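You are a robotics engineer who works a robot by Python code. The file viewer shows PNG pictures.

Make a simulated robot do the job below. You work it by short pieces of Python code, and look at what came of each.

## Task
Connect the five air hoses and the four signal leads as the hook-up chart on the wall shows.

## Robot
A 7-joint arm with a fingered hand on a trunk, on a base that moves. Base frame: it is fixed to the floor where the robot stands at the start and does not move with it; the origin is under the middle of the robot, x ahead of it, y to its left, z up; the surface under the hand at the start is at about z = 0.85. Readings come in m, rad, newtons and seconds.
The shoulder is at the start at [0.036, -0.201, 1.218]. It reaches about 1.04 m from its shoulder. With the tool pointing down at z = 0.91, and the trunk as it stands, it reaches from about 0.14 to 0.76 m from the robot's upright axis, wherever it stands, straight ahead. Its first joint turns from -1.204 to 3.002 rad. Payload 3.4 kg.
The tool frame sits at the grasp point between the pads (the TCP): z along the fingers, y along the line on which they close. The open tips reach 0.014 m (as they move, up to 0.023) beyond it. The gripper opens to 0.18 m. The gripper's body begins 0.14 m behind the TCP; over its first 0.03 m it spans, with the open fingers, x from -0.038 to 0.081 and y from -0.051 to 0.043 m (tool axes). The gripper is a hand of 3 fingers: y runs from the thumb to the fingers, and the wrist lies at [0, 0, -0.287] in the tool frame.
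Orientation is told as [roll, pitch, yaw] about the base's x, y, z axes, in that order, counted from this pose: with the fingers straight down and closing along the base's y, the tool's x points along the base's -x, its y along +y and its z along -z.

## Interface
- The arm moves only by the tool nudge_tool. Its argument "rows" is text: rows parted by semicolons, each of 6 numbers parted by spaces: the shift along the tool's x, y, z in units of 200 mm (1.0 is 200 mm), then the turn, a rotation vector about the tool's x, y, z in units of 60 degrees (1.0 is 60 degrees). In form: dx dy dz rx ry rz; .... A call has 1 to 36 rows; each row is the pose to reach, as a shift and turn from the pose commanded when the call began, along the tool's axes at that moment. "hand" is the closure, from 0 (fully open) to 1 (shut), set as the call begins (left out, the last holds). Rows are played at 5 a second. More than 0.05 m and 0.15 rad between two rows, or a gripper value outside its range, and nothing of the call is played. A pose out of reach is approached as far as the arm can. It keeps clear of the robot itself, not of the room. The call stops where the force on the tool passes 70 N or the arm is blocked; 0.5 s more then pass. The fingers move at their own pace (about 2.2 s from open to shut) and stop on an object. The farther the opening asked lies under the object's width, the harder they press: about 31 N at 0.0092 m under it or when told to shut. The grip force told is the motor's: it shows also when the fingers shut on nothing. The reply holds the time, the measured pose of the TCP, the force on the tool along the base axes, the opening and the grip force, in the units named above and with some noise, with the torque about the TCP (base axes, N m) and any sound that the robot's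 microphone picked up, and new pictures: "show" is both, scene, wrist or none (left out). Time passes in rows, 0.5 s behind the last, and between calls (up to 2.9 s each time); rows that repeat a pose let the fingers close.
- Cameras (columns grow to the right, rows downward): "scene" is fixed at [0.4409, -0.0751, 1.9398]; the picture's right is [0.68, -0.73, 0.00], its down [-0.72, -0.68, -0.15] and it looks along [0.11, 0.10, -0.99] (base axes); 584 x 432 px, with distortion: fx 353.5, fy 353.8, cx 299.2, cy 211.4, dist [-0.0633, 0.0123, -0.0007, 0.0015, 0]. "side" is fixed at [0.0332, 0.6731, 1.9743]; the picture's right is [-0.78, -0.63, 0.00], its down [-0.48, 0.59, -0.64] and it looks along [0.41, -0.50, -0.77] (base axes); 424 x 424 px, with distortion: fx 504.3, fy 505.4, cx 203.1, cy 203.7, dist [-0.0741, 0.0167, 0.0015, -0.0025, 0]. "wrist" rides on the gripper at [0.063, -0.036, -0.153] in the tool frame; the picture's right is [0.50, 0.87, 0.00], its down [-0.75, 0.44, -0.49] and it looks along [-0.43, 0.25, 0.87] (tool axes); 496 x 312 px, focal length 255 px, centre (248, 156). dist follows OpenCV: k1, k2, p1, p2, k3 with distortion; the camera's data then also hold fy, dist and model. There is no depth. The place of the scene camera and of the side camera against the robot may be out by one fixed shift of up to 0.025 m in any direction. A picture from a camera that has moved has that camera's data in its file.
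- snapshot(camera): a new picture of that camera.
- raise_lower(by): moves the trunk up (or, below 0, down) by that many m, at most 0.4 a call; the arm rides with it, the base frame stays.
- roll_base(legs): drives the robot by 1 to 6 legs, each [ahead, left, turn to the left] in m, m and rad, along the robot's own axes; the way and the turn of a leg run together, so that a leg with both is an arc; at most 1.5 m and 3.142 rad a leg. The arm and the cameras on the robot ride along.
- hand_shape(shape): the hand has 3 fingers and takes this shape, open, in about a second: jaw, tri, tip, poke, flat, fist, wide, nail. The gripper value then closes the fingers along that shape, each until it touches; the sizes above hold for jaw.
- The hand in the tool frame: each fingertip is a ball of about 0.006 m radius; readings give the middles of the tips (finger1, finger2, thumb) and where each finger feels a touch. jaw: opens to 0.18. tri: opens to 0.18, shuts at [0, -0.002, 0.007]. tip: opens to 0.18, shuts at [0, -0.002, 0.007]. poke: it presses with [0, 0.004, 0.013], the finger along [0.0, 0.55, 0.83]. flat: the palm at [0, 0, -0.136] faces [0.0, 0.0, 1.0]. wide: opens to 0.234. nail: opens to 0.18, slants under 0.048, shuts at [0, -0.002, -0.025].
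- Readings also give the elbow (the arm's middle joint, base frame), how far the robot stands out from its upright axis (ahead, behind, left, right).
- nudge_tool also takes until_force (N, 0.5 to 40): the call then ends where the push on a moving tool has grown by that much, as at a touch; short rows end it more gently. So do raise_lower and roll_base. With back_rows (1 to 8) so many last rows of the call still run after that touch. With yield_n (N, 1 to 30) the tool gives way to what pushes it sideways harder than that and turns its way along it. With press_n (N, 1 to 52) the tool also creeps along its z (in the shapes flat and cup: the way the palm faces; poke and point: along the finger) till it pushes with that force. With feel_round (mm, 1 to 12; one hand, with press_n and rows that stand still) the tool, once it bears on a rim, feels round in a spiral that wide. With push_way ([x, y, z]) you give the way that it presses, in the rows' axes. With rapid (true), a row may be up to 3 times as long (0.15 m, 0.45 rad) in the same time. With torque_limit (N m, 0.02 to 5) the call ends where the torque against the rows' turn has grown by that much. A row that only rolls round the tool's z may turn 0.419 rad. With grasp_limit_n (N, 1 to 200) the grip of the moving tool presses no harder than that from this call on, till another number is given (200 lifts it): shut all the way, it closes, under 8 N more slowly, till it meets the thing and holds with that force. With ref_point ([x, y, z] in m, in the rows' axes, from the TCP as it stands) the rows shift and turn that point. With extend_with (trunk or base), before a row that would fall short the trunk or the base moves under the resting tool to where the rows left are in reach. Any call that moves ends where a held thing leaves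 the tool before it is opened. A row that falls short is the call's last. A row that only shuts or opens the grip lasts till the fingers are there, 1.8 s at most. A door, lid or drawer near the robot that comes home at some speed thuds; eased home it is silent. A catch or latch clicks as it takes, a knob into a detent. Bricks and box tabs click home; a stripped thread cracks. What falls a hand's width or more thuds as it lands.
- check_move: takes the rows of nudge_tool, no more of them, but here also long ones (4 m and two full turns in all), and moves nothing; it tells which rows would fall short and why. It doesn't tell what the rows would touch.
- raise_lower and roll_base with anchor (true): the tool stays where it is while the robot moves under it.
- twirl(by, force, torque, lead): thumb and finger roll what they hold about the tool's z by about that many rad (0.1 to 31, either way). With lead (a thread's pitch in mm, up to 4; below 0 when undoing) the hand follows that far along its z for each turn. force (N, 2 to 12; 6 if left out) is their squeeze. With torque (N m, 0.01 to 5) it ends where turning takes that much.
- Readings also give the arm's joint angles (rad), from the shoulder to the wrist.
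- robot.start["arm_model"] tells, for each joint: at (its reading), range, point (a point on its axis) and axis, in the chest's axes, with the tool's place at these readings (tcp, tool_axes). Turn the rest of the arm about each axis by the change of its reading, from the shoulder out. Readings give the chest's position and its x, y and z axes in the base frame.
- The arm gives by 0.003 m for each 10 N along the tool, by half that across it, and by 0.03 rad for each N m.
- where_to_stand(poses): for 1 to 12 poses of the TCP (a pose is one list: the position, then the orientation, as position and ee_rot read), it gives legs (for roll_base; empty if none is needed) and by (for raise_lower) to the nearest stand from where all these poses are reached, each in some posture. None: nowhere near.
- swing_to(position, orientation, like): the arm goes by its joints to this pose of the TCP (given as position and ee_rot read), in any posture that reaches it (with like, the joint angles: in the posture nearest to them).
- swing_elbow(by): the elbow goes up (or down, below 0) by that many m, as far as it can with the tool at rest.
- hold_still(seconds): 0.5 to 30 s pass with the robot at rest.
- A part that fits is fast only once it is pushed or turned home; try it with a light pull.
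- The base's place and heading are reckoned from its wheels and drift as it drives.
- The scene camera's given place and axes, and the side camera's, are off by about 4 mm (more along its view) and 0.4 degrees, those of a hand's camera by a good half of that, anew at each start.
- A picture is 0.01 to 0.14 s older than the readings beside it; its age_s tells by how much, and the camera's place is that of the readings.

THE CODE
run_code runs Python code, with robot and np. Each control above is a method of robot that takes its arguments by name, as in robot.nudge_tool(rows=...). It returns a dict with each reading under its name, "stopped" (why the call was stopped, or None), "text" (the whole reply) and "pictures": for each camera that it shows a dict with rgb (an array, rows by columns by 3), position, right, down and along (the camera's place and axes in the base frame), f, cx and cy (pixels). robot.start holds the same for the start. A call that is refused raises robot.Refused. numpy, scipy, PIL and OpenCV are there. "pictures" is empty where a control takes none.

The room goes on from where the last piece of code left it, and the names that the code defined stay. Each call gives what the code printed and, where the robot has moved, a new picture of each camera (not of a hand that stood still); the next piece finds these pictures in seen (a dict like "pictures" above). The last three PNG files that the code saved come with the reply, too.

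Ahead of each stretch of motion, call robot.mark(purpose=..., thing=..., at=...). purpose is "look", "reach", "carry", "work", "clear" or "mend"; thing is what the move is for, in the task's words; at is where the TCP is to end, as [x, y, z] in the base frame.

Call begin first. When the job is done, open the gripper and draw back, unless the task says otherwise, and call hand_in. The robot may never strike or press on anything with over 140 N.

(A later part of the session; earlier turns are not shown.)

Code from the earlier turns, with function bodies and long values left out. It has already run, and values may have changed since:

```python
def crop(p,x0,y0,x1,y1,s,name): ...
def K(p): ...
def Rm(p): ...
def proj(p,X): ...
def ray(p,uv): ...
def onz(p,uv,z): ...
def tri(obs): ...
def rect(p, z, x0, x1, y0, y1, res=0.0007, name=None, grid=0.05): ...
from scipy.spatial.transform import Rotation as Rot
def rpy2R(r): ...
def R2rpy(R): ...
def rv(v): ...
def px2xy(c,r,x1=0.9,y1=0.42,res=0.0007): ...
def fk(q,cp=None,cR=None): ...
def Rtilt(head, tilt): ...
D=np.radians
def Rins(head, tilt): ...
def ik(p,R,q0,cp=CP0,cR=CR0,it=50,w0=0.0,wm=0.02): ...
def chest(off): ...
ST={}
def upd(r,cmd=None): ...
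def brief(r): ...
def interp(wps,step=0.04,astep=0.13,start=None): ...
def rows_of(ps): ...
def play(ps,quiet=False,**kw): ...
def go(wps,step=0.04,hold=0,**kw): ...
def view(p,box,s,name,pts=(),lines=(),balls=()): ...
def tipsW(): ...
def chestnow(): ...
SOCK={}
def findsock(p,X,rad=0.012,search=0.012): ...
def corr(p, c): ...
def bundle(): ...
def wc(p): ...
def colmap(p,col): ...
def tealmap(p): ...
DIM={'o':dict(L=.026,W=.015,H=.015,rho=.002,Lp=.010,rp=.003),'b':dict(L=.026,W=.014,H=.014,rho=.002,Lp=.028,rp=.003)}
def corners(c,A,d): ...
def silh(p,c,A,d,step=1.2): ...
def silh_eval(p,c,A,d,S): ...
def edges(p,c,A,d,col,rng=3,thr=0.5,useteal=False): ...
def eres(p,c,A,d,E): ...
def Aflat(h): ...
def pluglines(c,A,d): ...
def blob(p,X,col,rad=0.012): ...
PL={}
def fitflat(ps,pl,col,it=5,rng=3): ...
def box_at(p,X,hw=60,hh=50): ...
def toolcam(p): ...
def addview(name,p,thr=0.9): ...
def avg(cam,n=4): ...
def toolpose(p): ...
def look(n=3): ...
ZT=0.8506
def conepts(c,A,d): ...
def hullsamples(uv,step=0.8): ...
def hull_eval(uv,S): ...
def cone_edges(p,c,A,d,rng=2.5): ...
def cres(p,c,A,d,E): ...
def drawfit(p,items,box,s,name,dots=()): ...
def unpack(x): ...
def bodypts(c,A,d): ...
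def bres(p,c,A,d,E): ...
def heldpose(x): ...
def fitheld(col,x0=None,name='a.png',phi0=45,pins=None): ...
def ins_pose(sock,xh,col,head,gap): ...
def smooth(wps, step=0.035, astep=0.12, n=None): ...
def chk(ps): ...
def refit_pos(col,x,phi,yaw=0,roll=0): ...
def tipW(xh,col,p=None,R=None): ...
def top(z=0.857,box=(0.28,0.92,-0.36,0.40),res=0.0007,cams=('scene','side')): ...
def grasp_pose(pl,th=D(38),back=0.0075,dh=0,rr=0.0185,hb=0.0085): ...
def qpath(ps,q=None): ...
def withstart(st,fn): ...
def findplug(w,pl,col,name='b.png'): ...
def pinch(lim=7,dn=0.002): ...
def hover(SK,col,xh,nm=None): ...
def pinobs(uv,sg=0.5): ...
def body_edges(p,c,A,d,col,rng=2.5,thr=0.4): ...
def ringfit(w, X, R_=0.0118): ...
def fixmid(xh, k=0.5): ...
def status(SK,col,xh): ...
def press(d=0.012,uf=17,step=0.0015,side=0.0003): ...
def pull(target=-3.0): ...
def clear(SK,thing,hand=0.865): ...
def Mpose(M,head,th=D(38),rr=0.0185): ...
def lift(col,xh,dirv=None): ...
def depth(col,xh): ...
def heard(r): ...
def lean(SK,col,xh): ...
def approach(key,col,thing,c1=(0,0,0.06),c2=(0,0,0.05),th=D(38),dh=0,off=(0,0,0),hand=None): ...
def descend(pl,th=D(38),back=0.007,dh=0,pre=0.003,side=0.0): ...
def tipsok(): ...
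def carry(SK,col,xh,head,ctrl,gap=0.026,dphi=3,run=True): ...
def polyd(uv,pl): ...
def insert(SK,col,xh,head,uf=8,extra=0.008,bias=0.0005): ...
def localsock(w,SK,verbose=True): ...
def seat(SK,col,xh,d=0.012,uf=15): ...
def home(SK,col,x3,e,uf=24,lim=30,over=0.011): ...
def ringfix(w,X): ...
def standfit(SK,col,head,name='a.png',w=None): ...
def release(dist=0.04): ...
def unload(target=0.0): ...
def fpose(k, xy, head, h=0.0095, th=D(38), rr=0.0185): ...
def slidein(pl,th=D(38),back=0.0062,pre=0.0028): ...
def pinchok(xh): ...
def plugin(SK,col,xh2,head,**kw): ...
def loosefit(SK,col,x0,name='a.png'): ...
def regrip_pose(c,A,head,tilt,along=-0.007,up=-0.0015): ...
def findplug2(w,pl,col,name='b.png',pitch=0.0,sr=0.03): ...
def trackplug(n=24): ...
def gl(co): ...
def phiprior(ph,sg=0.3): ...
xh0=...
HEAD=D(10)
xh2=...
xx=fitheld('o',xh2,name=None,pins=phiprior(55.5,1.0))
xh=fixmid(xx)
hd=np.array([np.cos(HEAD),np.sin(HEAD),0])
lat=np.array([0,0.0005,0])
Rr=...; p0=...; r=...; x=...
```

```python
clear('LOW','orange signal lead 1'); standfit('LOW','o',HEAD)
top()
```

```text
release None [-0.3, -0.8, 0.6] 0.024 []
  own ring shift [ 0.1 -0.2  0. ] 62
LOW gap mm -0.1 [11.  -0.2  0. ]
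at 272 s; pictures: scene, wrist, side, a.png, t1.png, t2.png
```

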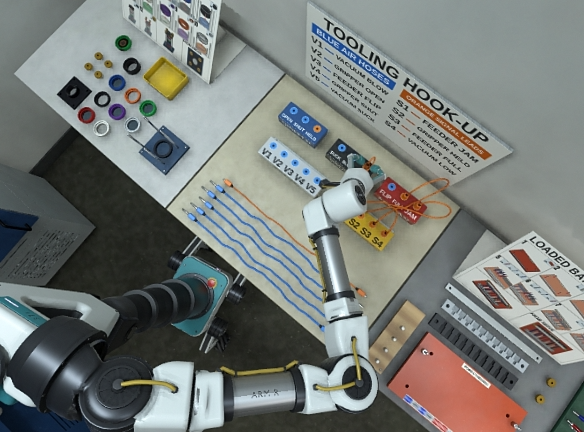

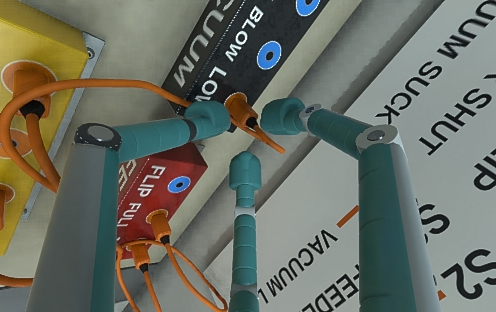

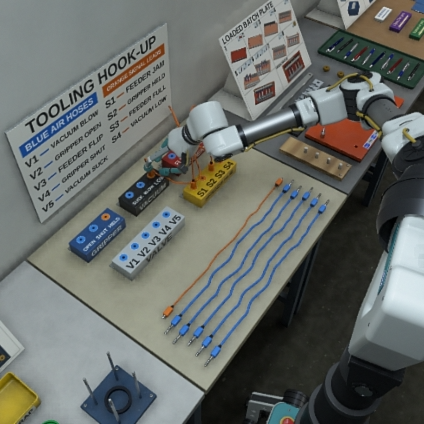

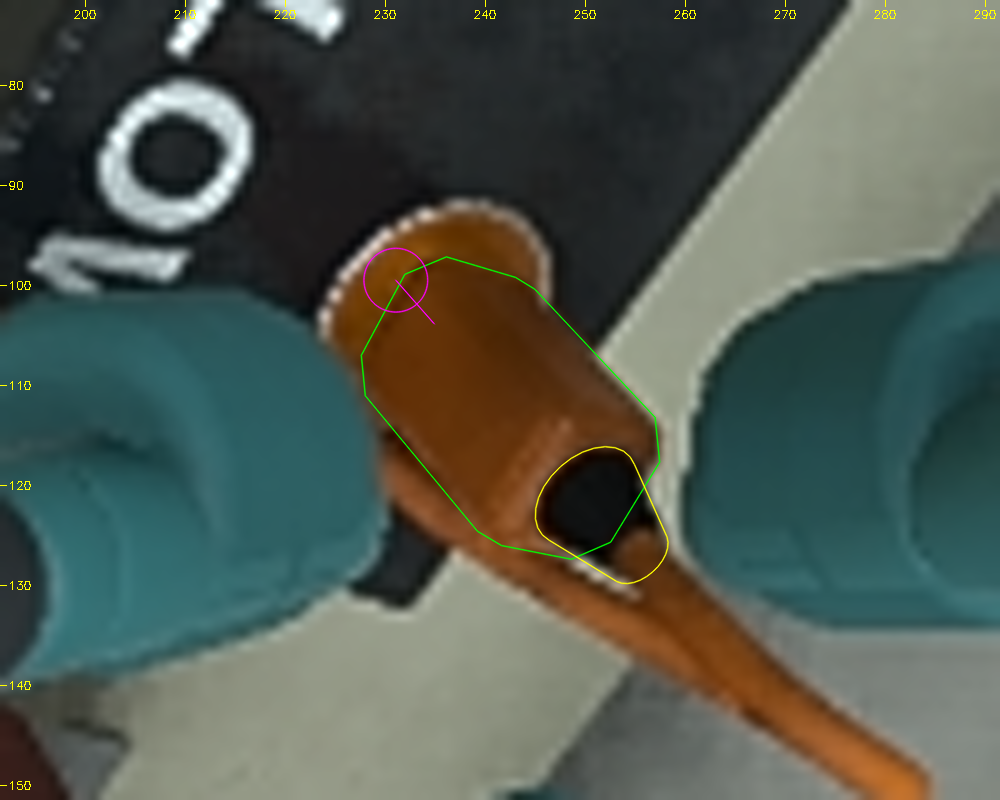

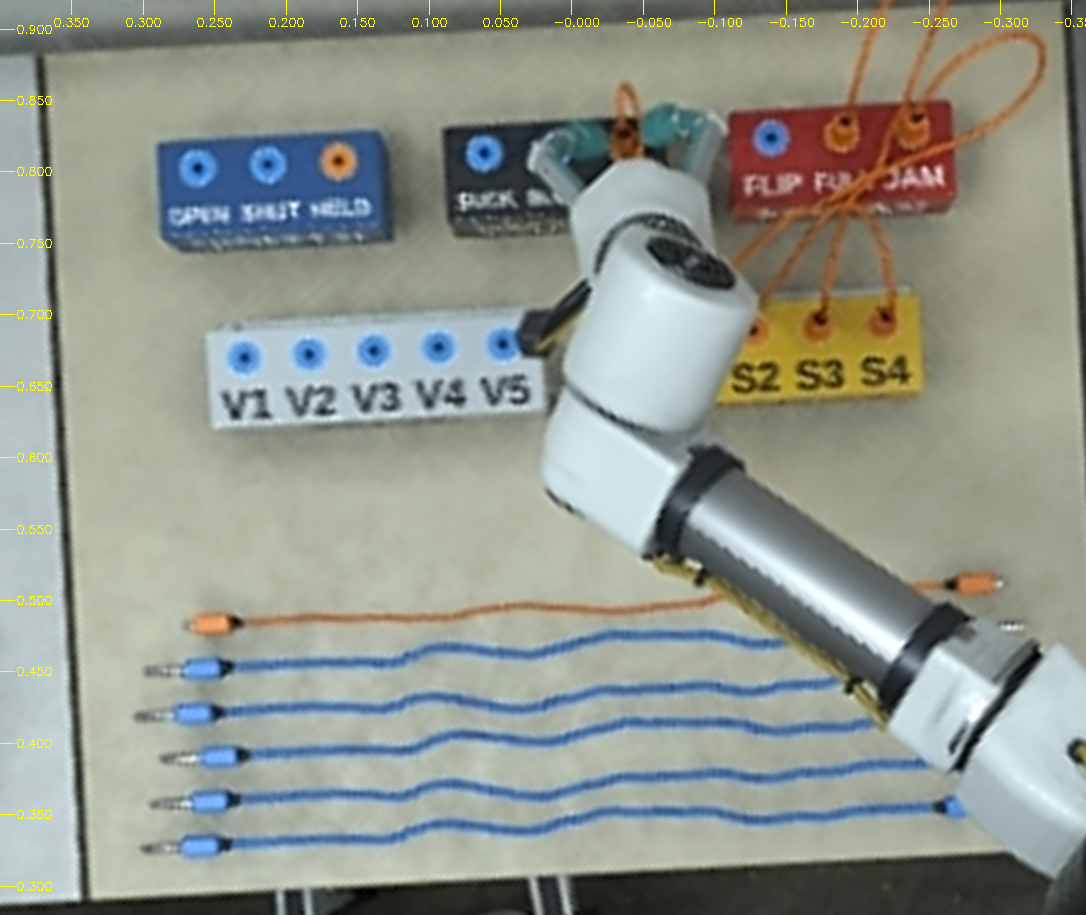

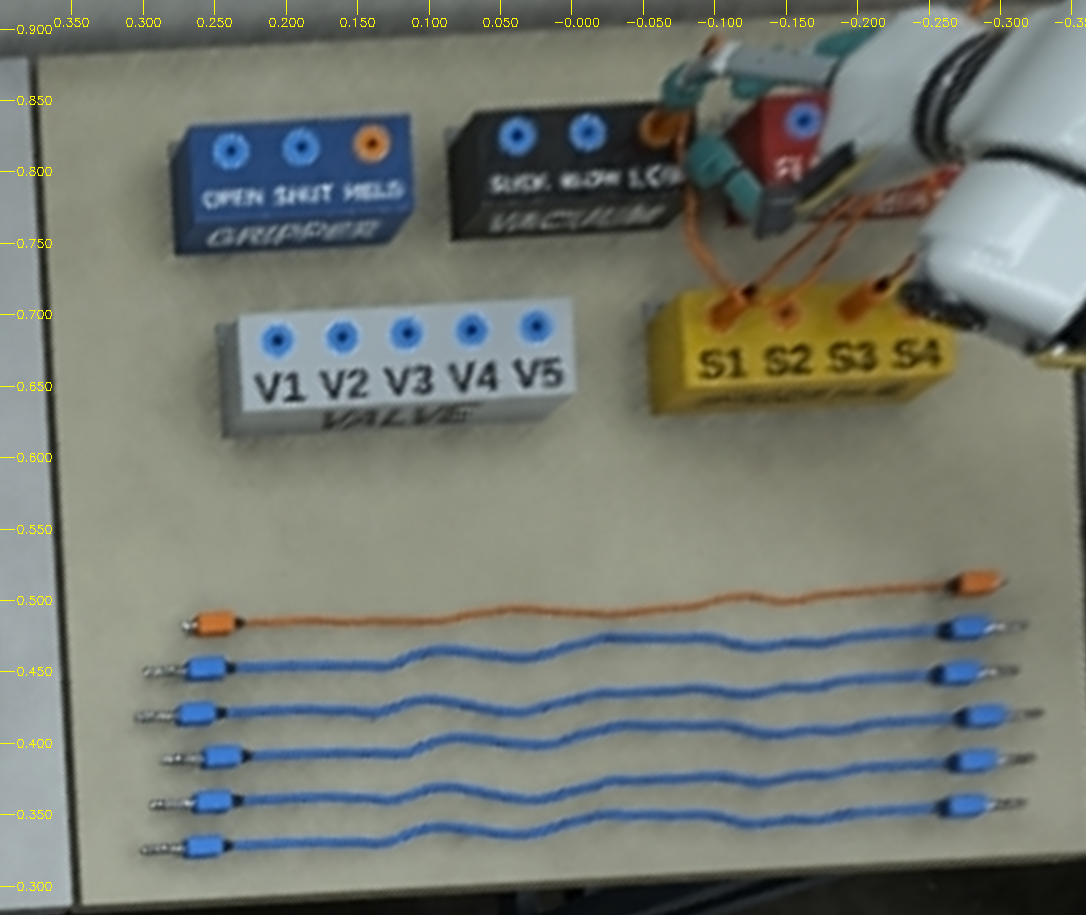

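```python
PL['o4L']=fitflat([ST['scene'],ST['side']],[0.483,0.252,D(92)],'o')
w=approach('o4L','o','orange signal lead 4: left plug',c1=(-0.03,0.03,0.12),c2=(0,0,0.08))
view(w,(130,60,330,220),5,'w.png')
```

```text
fit [0.4831 0.2495 1.6281] deg 93.3 n 34 rms 0.3
t 276.4 stop None p [0.4839, 0.2216, 0.9031] rpy [-0.66, -0.005, -3.087] F [0.1, 0.2, 0.0] T [0.0, -0.01, 0.02] w 0.024 gf 0.0
   tips [[0.0161, 0.0087, 0.0071], [-0.0167, 0.0096, 0.0067], [-0.0006, -0.0184, 0.0078]] q [0.555, 0.946, -1.07, 2.143, 1.157, -0.927, 2.74]
   > joints allow a turn about the tool's z of: [0.349, -5.934]
blob [0.482  0.2549 0.8576]
plug [0.4828 0.2527 1.6612] deg 95.2 n 108 rms 0.25
at 276 s; pictures: scene, wrist, side, b.png, w.png
```

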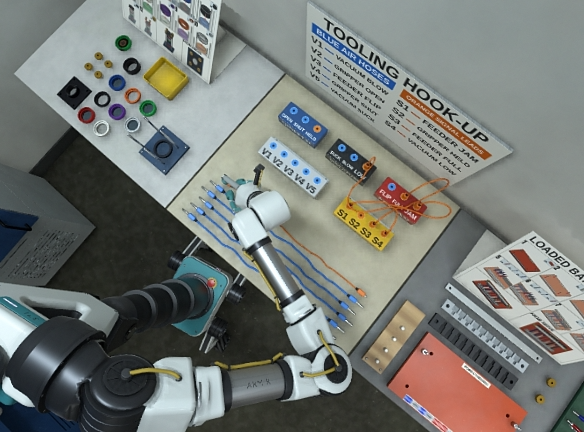

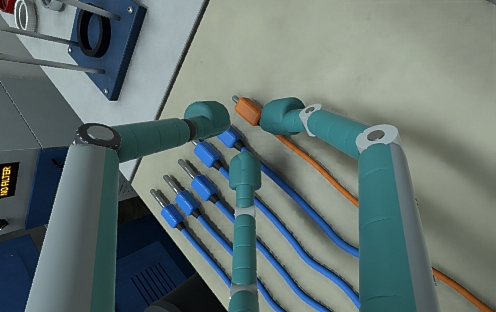

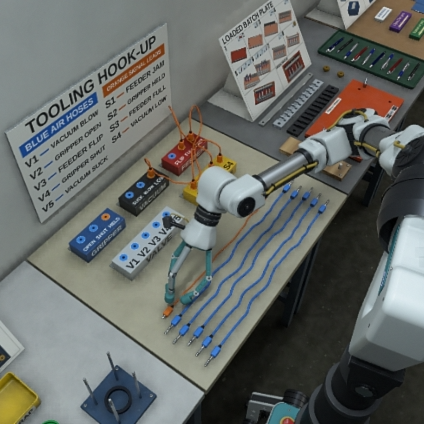

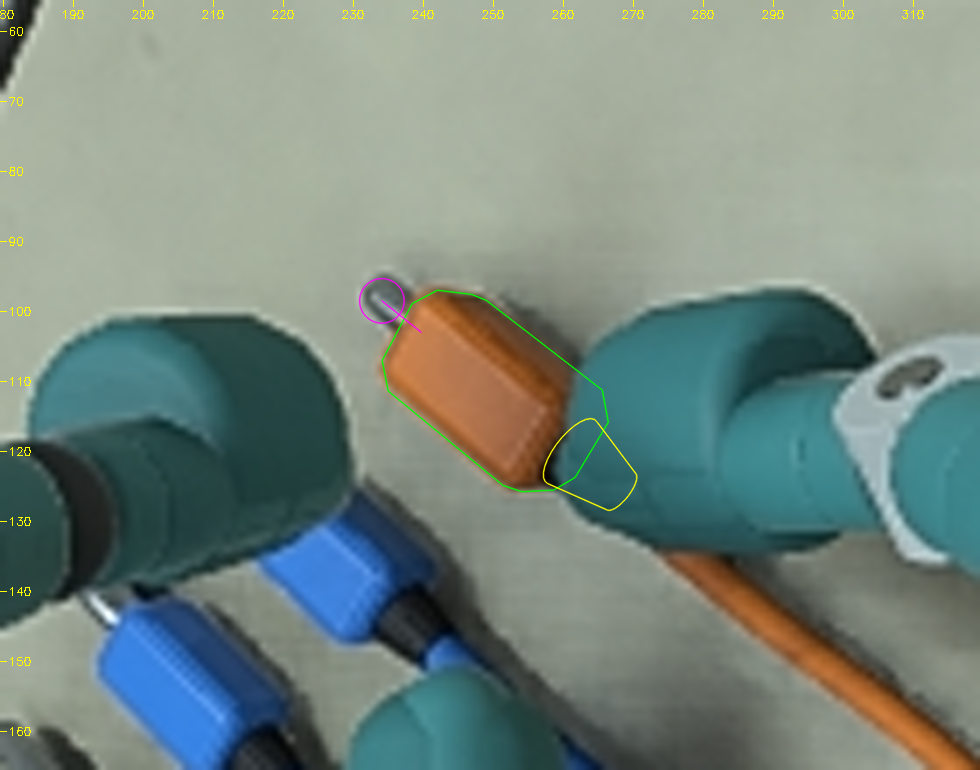

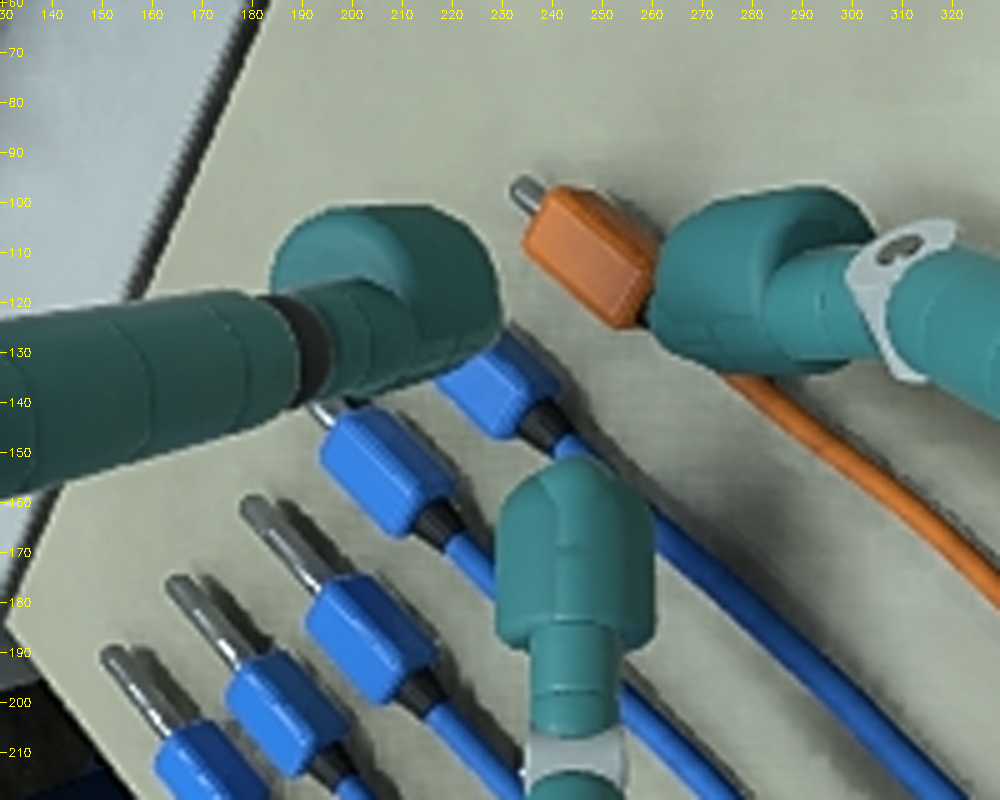

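```python
w=look(8)
DIM['b'].update(rho=0.0027,cr0=0.0047,cr1=0.0033,cl=0.0085,rp=0.0028)
items=[]
for k,pl in (('b1L',(0.452,0.257)),('b2L',(0.420,0.263)),('b3L',(0.389,0.245)),('b4L',(0.358,0.252)),('b5L',(0.327,0.258))):
    PL[k]=findplug(w,np.r_[pl,D(93)],'b',name=None); items.append((np.r_[PL[k][:2],ZT+0.007],Aflat(PL[k][2]),DIM['b']))
drawfit(w,items,(140,115,260,240),8,'a.png')
drawfit(w,items,(170,150,230,215),15,'b.png')
```

```text
plug [0.4512 0.2598 1.6296] deg 93.4 n 76 rms 0.15
blob [0.4198 0.2666 0.8576]
plug [0.42   0.2658 1.623 ] deg 93.0 n 125 rms 0.24
blob [0.3895 0.2485 0.8576]
plug [0.3898 0.2482 1.6288] deg 93.3 n 125 rms 0.32
plug [0.358  0.2544 1.651 ] deg 94.6 n 126 rms 0.27
blob [0.3271 0.261  0.8576]
plug [0.3271 0.2605 1.6496] deg 94.5 n 125 rms 0.23
at 276 s; pictures: a.png, b.png
```

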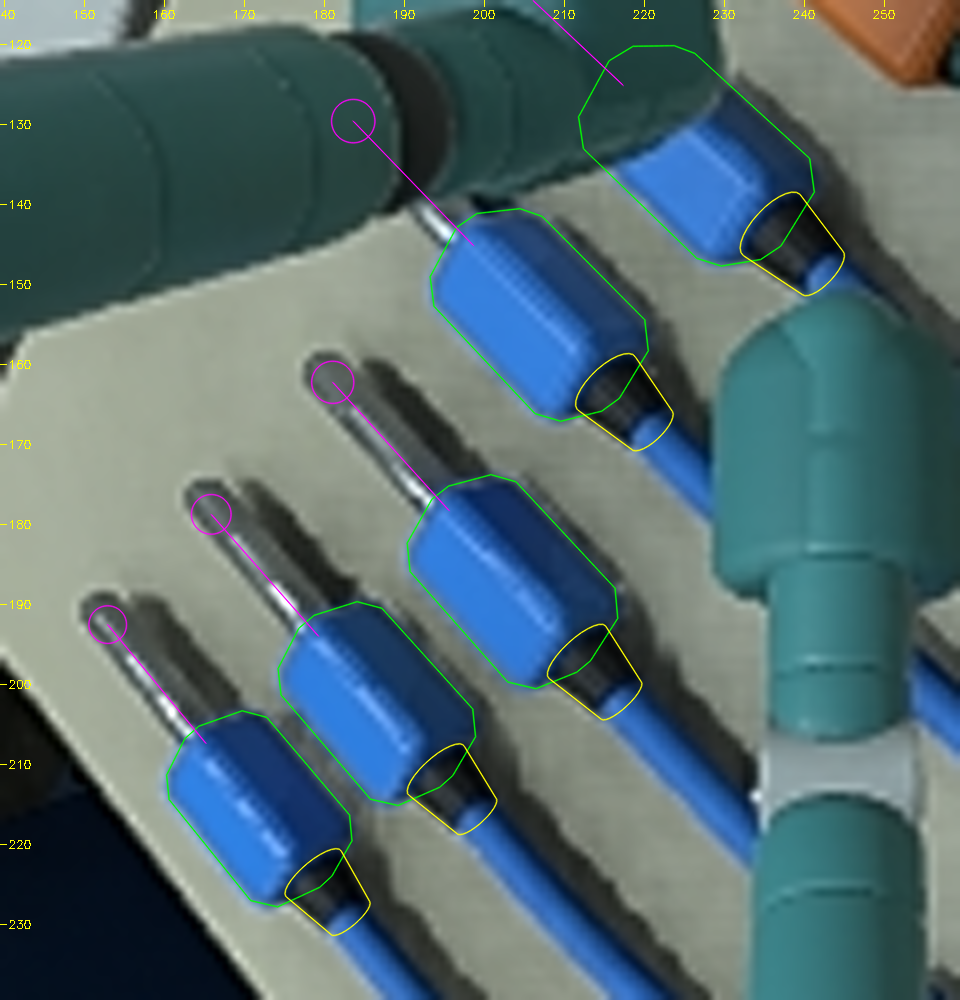

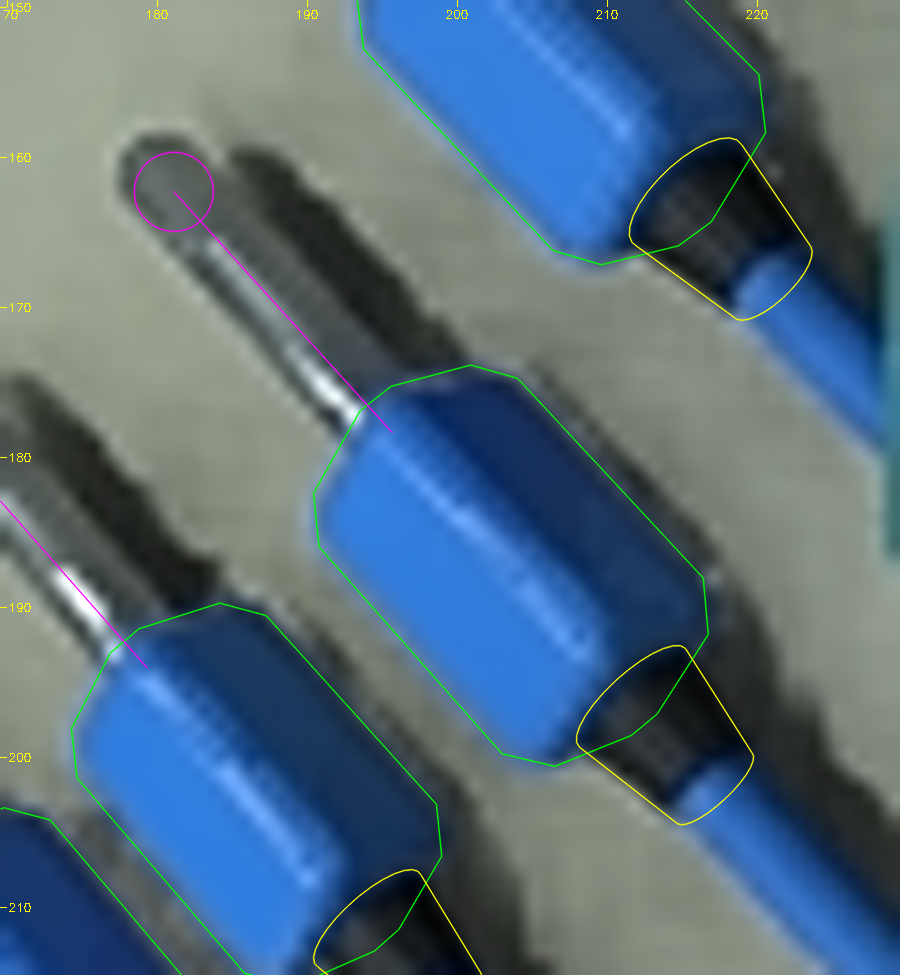

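```python
DIM['b'].update(Lp=0.030,rp=0.003,cr1=0.0029,cl=0.0082)
def intips(w,pl,col,name='b.png',pitch=0.0):
    x,c,A=findplug2(w,pl,col,name=name,pitch=pitch,sr=0.02); T=(np.array(tipsW())-c)@A; print('tips in plug frame',(T*1e3).round(1).tolist()); return np.r_[c[:2],x[2]],T
pl=PL['o4L'].copy(); pl[2]=D(94.3)
w=descend(pl,back=0.0080,side=-0.0025)
pl,T=intips(w,pl,'o')
if tipsok() and -0.0115<T[:2,0].mean()<-0.008:
    w=pinch(); xh0=fitheld('o',phi0=40); print(pinchok(xh0))
```

```text
t 278.9 stop None p [0.4855, 0.246, 0.8682] rpy [-0.667, -0.002, -3.068] F [-0.4, -0.5, 3.2] T [-0.02, 0.04, 0.01] w 0.023 gf 0.1
   tips [[0.0162, 0.0085, 0.0063], [-0.0163, 0.0081, 0.0067], [-0.0006, -0.0184, 0.0078]] q [0.541, 0.852, -1.1, 2.04, 1.117, -0.906, 2.697]
   > touch: [[0.0141, 0.0114, 0.0138], [-0.0137, 0.0113, 0.0138], -]
   > joints allow a turn about the tool's z of: [0.349, -6.283]
TCP err [ 0.2  1.5 -0.4] tips h [9.1, 9.1, 24.6]
plug [0.4828 0.2538 0.8579] deg [92.2  0.8 -1.5] n 138 rms 0.3
tips in plug frame [[-9.3, -19.1, 1.2], [-9.9, 13.4, 2.0], [11.9, -2.0, 17.5]]
t 280.0 stop None p [0.4864, 0.247, 0.8676] rpy [-0.67, 0.0, -3.067] F [0.3, -1.2, 4.5] T [0.05, 0.0, 0.0] w 0.0151 gf 7.1
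   tips [[0.0103, 0.005, 0.0069], [-0.0111, 0.0045, 0.0074], [0.0002, -0.0105, 0.0064]] q [0.539, 0.848, -1.1, 2.035, 1.117, -0.901, 2.693]
   > mean force: [-0.31, -1.01, 4.06]
   > touch: [[0.0068, 0.004, 0.007], [-0.0068, 0.0048, 0.0067], [0.0004, -0.0105, 0.0119]]
   > joints allow a turn about the tool's z of: [0.349, -6.283]
tips h [9.2, 9.2, 19.2]
held: phi 42.4 yaw -1.4 roll -0.3 sd [1.  0.4 0.8] tips in plug frame mm [[-6.2, -10.7, 1.9], [-6.0, 10.7, 1.9], [4.7, -0.4, 12.7]] n 55 23 rms 0.41
True
at 280 s; pictures: scene, wrist, side, b.png, a.png
```

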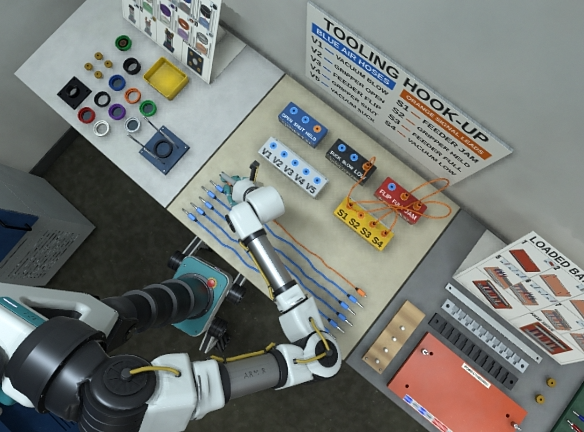

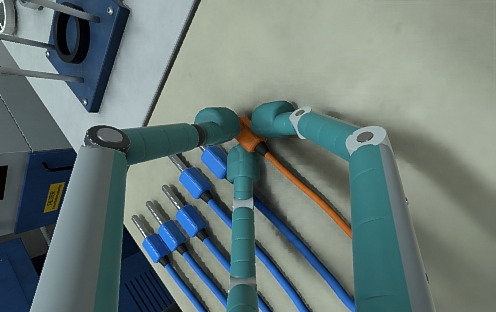

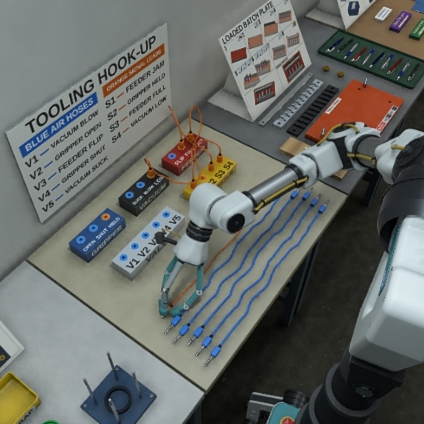

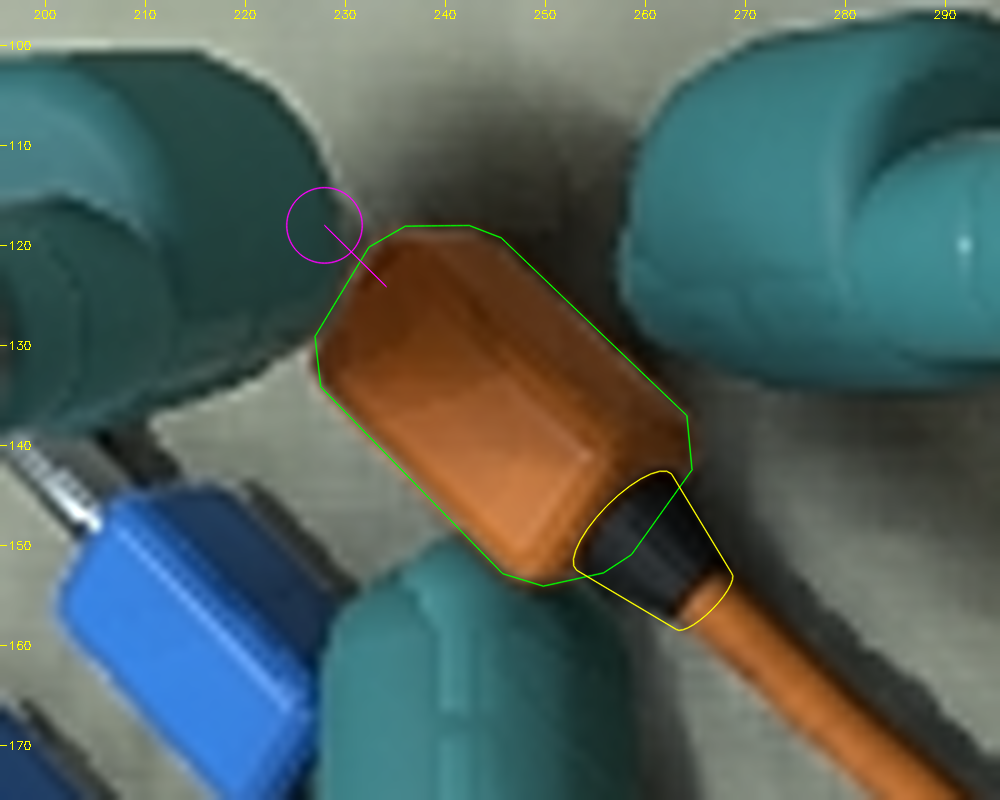

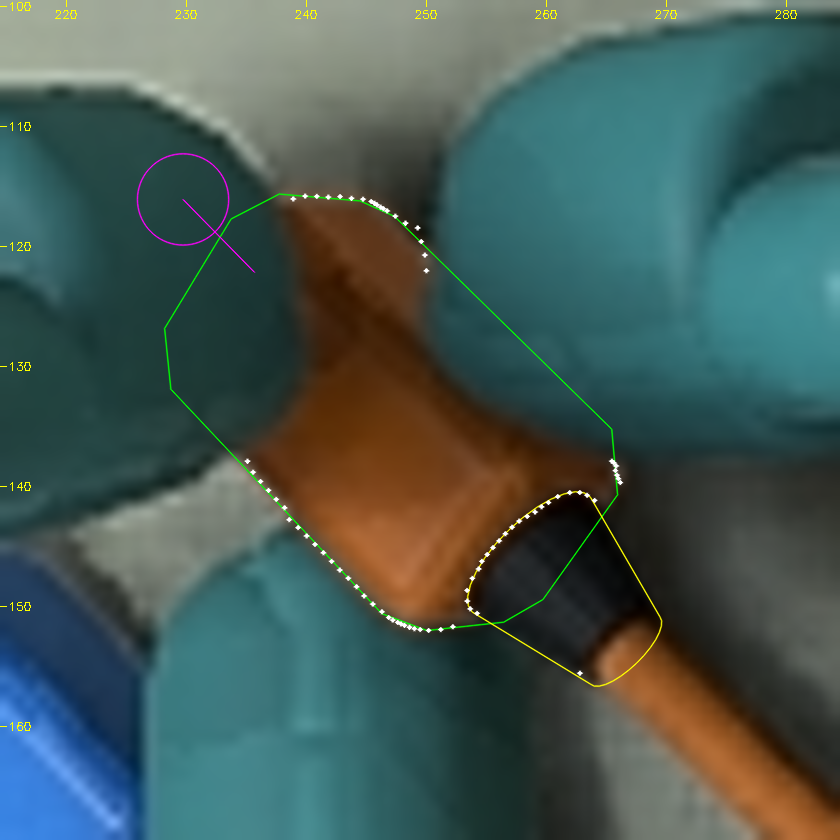

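```python
def carry2(SK,col,xh,head,ctrl,thing,gap=0.026,phi=54,g1=10,g2=18,nlast=5,run=True):
    x=xh.copy(); M=np.mean(ST['r']['fingertips'][:2],0); c,A=heldpose(x); rel=A.T@(x[:3]-M); x[3]=D(phi); x[4:]=0; x[:3]=M+heldpose(x)[1]@rel
    ip,iR=ins_pose(SOCK[SK],x,col,head,gap); Ra=ST['cR'].copy(); v=Rot.from_matrix(Ra.T@iR).as_rotvec(); p0=ST['cp'].copy()
    up=[(p0+[0,0,h],Ra) for h in (0.006,0.016,0.030)]
    wps=[((p0 if k=='s' else ip if k=='e' else 0)+np.array(d_),Ra@rv(v*f)) for k,d_,f in ctrl]+[(ip,iR)]
    ST['cp']=up[-1][0]; ps=smooth(wps); ST['cp']=p0
    al=up+ps; t=robot.check_move(rows=rows_of(al[::len(al)//30+1][:-1]+[al[-1]]))['text']
    if not t.startswith('every row') or not run: print(t); print(np.array([p for p,R in ps]).round(3)); return None
    robot.mark(purpose='carry',thing=thing,at=ip.tolist())
    r=play(up[:2],quiet=True)
    if r['stopped']: brief(r); return None
    r=play(up[2:]+ps[:-nlast],grasp_limit_n=g1,quiet=True); print('mid',r['stopped'],r['width'],r['force'],r['fingertips'])
    if r['stopped'] or r['width']<0.008: brief(r); return None
    r=play(ps[-nlast:]+[ps[-1]],grasp_limit_n=g2); return hover(SK,col,x)
HEAD=D(10)
xh2=carry2('HELD','o',xh0,HEAD,[('s',(0.02,0.07,0.17),0.2),('e',(-0.16,0.06,0.17),0.9),('e',(-0.01,0,0.05),1)],'orange signal lead 4: left plug to GRIPPER HELD')
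```

```text
mid None 0.0111 [0.1, -0.1, -0.4] [[0.0113, 0.0057, 0.0061], [-0.0111, 0.0045, 0.0074], [0.0001, -0.0073, 0.0059]]
t 286.9 stop None p [0.7853, 0.1547, 0.9455] rpy [0.631, -0.004, -1.401] F [0.1, 0.2, -0.1] T [0.0, -0.01, 0.02] w 0.0119 gf 18.2
   tips [[0.0099, 0.0065, 0.0058], [-0.0107, 0.0052, 0.006], [-0.0001, -0.0049, 0.0051]] q [1.112, 0.735, -1.564, 1.684, 0.552, -1.084, 1.318]
   > touch: [[0.0058, 0.0051, 0.0062], [-0.0071, 0.005, 0.0053], [-0.0003, -0.002, 0.0067]]
   > joints allow a turn about the tool's z of: [3.142, -4.887]
W25  SHUT:0.98(-0.4,1.1) HELD:0.94(-0.4,1.1) SUCK:0.99(-0.6,1.3) BLOW:0.98(-0.7,1.4)
held: phi 52.3 yaw -0.3 roll 0.0 sd [1.3 0.4 0.8] tips in plug frame mm [[-7.4, -10.3, 1.5], [-6.5, 10.3, 2.4], [-1.0, -0.3, 10.9]] n 38 47 rms 0.23
at 287 s; pictures: scene, wrist, side, a.png, b.png
```

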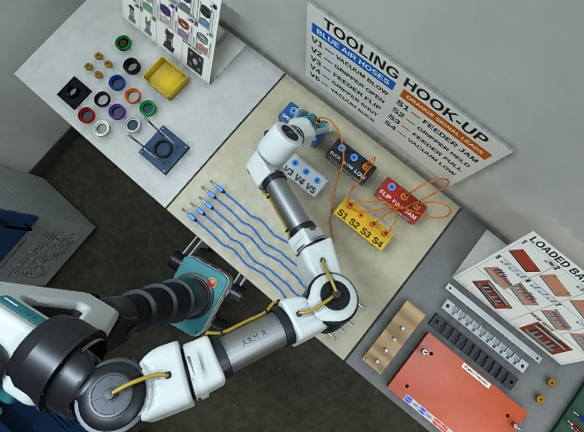

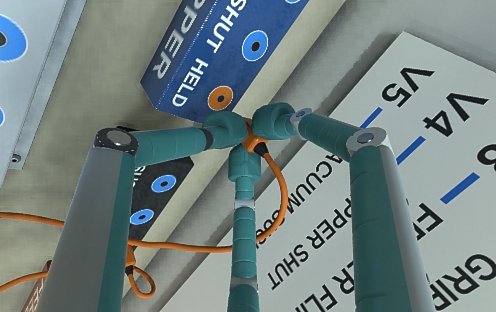

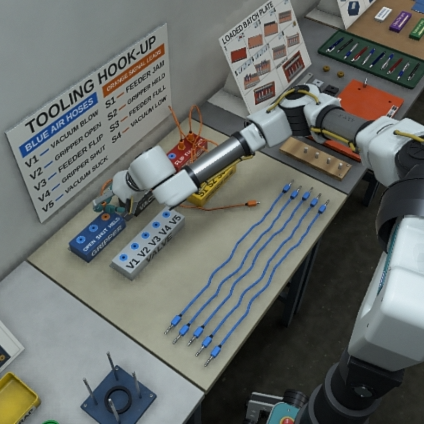

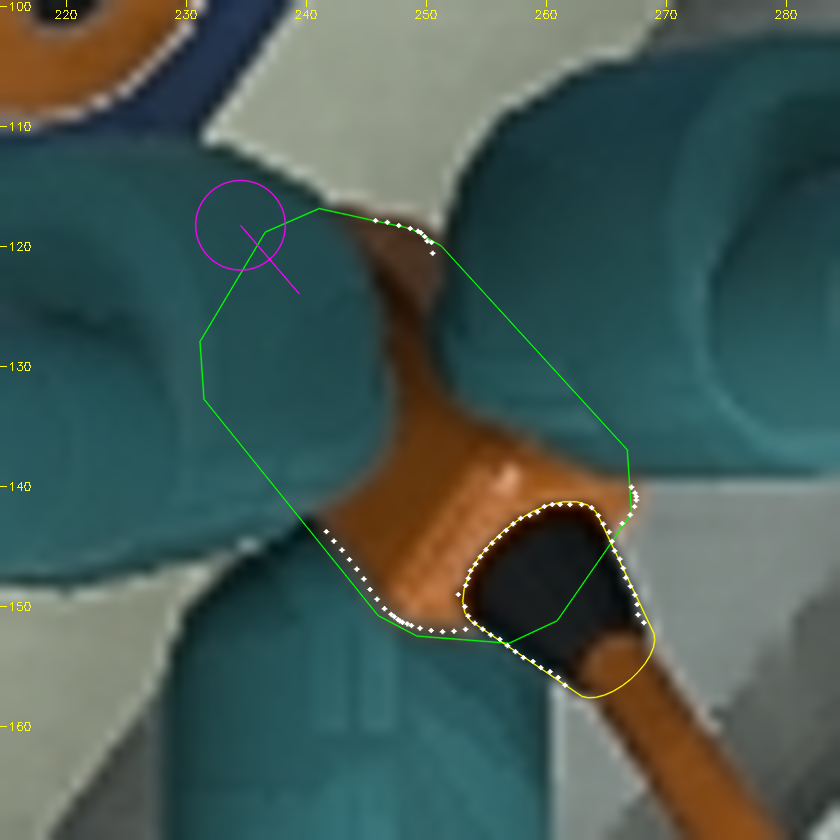

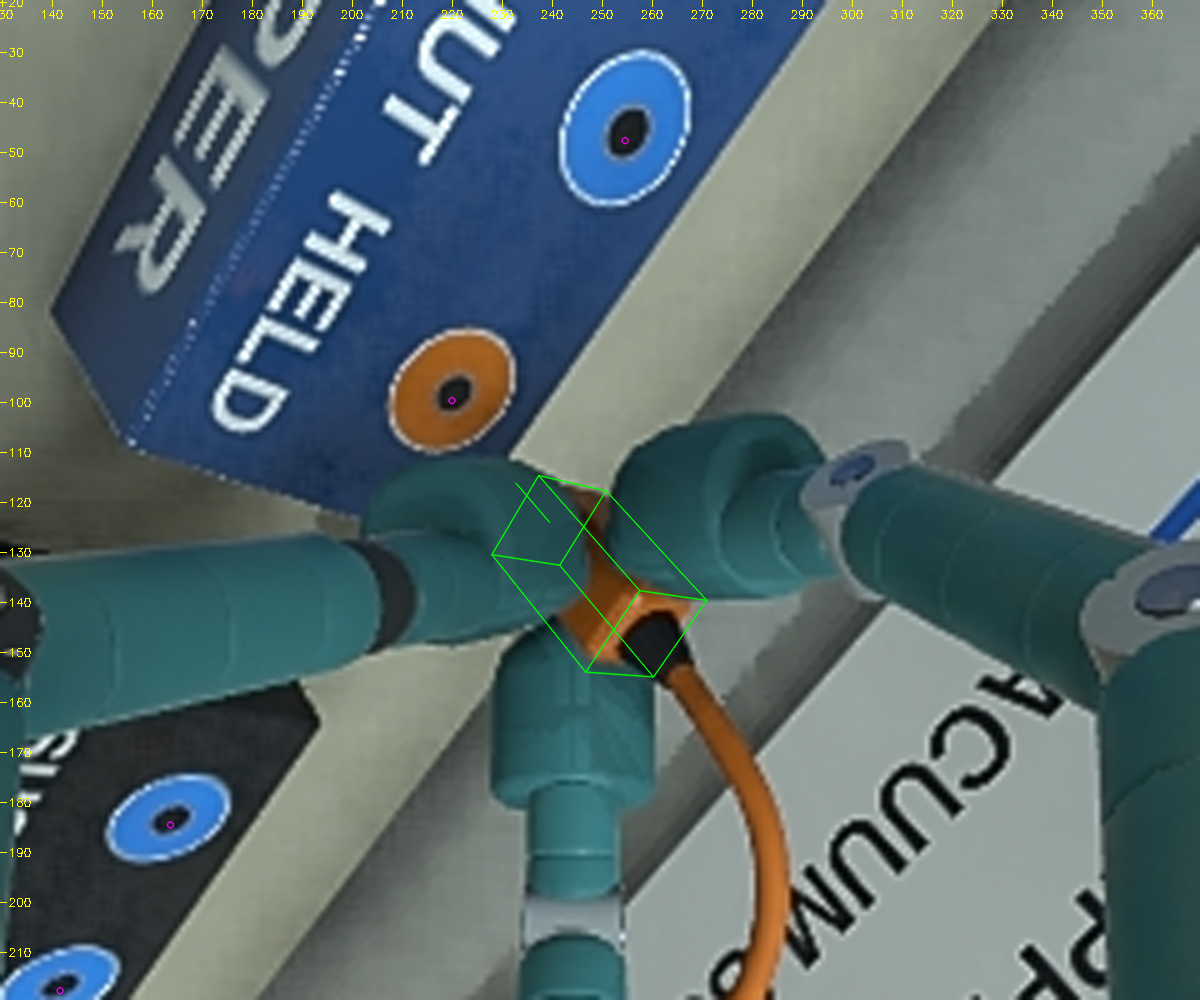

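```python
def push(SK,col,x,dv,head,uf=11,back=0.0012,trav=0.016):
    hd=np.array([np.cos(head),np.sin(head),0]); p0,Rr=ST['cp'].copy(),ST['cR'].copy(); e=-np.r_[np.clip(dv[:2],-0.003,0.003),0]
    return go([(p0+e*0.8-[0,0,0.0015],Rr,0.0028),(p0+e-hd*back*0.5-[0,0,0.006],Rr,0.0025),(p0+e-hd*back-[0,0,trav],Rr,0.0021)],until_force=uf)
def plug_o(SK,xh,head,thing,uf=8):
    r=insert(SK,'o',xh,head,uf=uf,bias=0.001); sn=bool(heard(r)); x,dv=lean(SK,'o',xh)
    if not sn and dv[2]<0.0335:
        r=push(SK,'o',x,dv,head); sn=bool(heard(r)); x,dv=lean(SK,'o',x)
    if sn and dv[2]<0.028:
        c,A=heldpose(x); T=(np.array(ST['r']['fingertips'])-c)@A
        if T[:2,2].mean()<0.0042:
            r=pull(-3.0); x,dv=lean(SK,'o',x)
        if dv[2]<0.028:
            clear(SK,thing); standfit(SK,'o',head); return True,x,dv
    return False,x,dv
w=look(2); xx=fitheld('o',xh2,name=None); ok,x,dv=plug_o('HELD',fixmid(xx),HEAD,'orange signal lead 4'); print(ok)
if ok: top()
```

```text
held: phi 52.5 yaw -0.2 roll 0.1 sd [1.3 0.4 0.8] tips in plug frame mm [[-7.3, -10.3, 1.5], [-6.5, 10.3, 2.4], [-1.0, -0.3, 11.0]] n 38 48 rms 0.23
  ring SHUT [ 0.1  1.1 -1.1] 11.07 72
  ring HELD [ 0.3  0.9 -1.3] 11.04 72
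  ring SUCK [ 0.   0.4 -1.1] 11.02 65
tip-S at hover [-1.5 -0.6 26.1]
t 289.8 stop stopped in row 10: the force on the tool changed by as much as was asked; the commanded pose now lies on the row's line, as far along as the tool got p [0.7865, 0.1549, 0.914] rpy [0.655, -0.006, -1.391] F [0.1, -0.6, 1.3] T [0.02, 0.02, 0.0] w 0.0116 gf 17.9
   tips [[0.0099, 0.0065, 0.0058], [-0.0097, 0.0076, 0.0057], [0.0003, -0.0042, 0.0049]] q [1.059, 0.714, -1.581, 1.628, 0.466, -1.019, 1.354]
   > touch: [[0.0064, 0.0057, 0.0058], [-0.0075, 0.0077, 0.0055], [0.0005, -0.0013, 0.007]]
   > joints allow a turn about the tool's z of: [3.142, -5.061]
   > stopped in row 10: the force on the tool changed by as much as was asked; the commanded pose now lies on the row's line, as far along as the tool got
  ring SHUT [ 0.3  0.8 -0.9] 11.06 72
held: phi 47.9 yaw 0.1 roll -0.3 sd [1.6 0.5 0.9] tips in plug frame mm [[-7.1, -9.8, 2.4], [-7.9, 9.8, 1.8], [-0.6, -0.2, 11.0]] n 29 49 rms 0.38
rear-S [ 1.2  1.1 29.9] axis [-0.074 -0.021 -0.997] tip-S [-1.4  0.3 -5.9]
t 291.8 stop stopped in row 7: the force on the tool changed by as much as was asked; the commanded pose now lies on the row's line, as far along as the tool got p [0.7861, 0.1537, 0.9102] rpy [0.667, -0.003, -1.391] F [-1.1, 0.9, -0.5] T [0.0, 0.01, -0.02] w 0.0115 gf 17.9
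   tips [[0.0099, 0.0065, 0.0058], [-0.0101, 0.0058, 0.0062], [0.0003, -0.0042, 0.0049]] q [1.042, 0.719, -1.574, 1.628, 0.442, -1.011, 1.361]
   > touch: [[0.0069, 0.0062, 0.0059], [-0.0067, 0.0063, 0.0061], [-0.0005, -0.0013, 0.0075]]
   > joints allow a turn about the tool's z of: [3.142, -5.061]
   > heard: snap
   > stopped in row 7: the force on the tool changed by as much as was asked; the commanded pose now lies on the row's line, as far along as the tool got
  ring SHUT [ 0.5 -0.1 -0.5] 11.14 72
  ring SUCK [ 2.3 -2.9 -1.4] 10.97 72
held: phi 40.2 yaw -9.7 roll -9.8 sd [1.3 0.6 2.5] tips in plug frame mm [[-6.5, -9.5, 0.8], [-9.0, 10.0, 4.4], [-0.5, -0.2, 10.0]] n 45 49 rms 2.28
rear-S [-1.1  1.  26.1] axis [-0.24   0.123 -0.963] tip-S [-9.8  5.5 -8.6]
t 292.3 stop None p [0.7862, 0.1534, 0.9107] rpy [0.654, 0.003, -1.39] F [0.9, 0.9, -3.0] T [0.0, 0.04, 0.0] w 0.0115 gf 18.4
   tips [[0.0099, 0.0065, 0.0058], [-0.0101, 0.0058, 0.0062], [0.0002, -0.0053, 0.005]] q [1.049, 0.719, -1.573, 1.63, 0.466, -1.014, 1.349]
   > touch: [[0.0067, 0.006, 0.0052], [-0.0068, 0.0064, 0.0062], [0.0002, -0.0012, 0.0079]]
   > joints allow a turn about the tool's z of: [3.142, -5.061]
  ring SHUT [ 0.8  0.8 -0.9] 11.06 72
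  ring SUCK [ 1.1 -0.  -1.2] 11.01 71
held: phi 40.2 yaw -10.4 roll -12.6 sd [1.3 0.6 3.3] tips in plug frame mm [[-6.7, -9.5, 0.4], [-9.6, 9.8, 4.9], [0.0, -0.5, 10.7]] n 44 49 rms 2.45
rear-S [ 0.3 -0.2 25. ] axis [-0.26   0.137 -0.956] tip-S [-9.   4.7 -9.4]
release None [0.6, 0.0, 0.9] 0.0253 []
  own ring shift [0.1 0.2 0. ] 69
HELD gap mm 0.2 [ 7.1  1.4 -0. ]
True
at 295 s; pictures: scene, wrist, side, a.png, t1.png, t2.png
```

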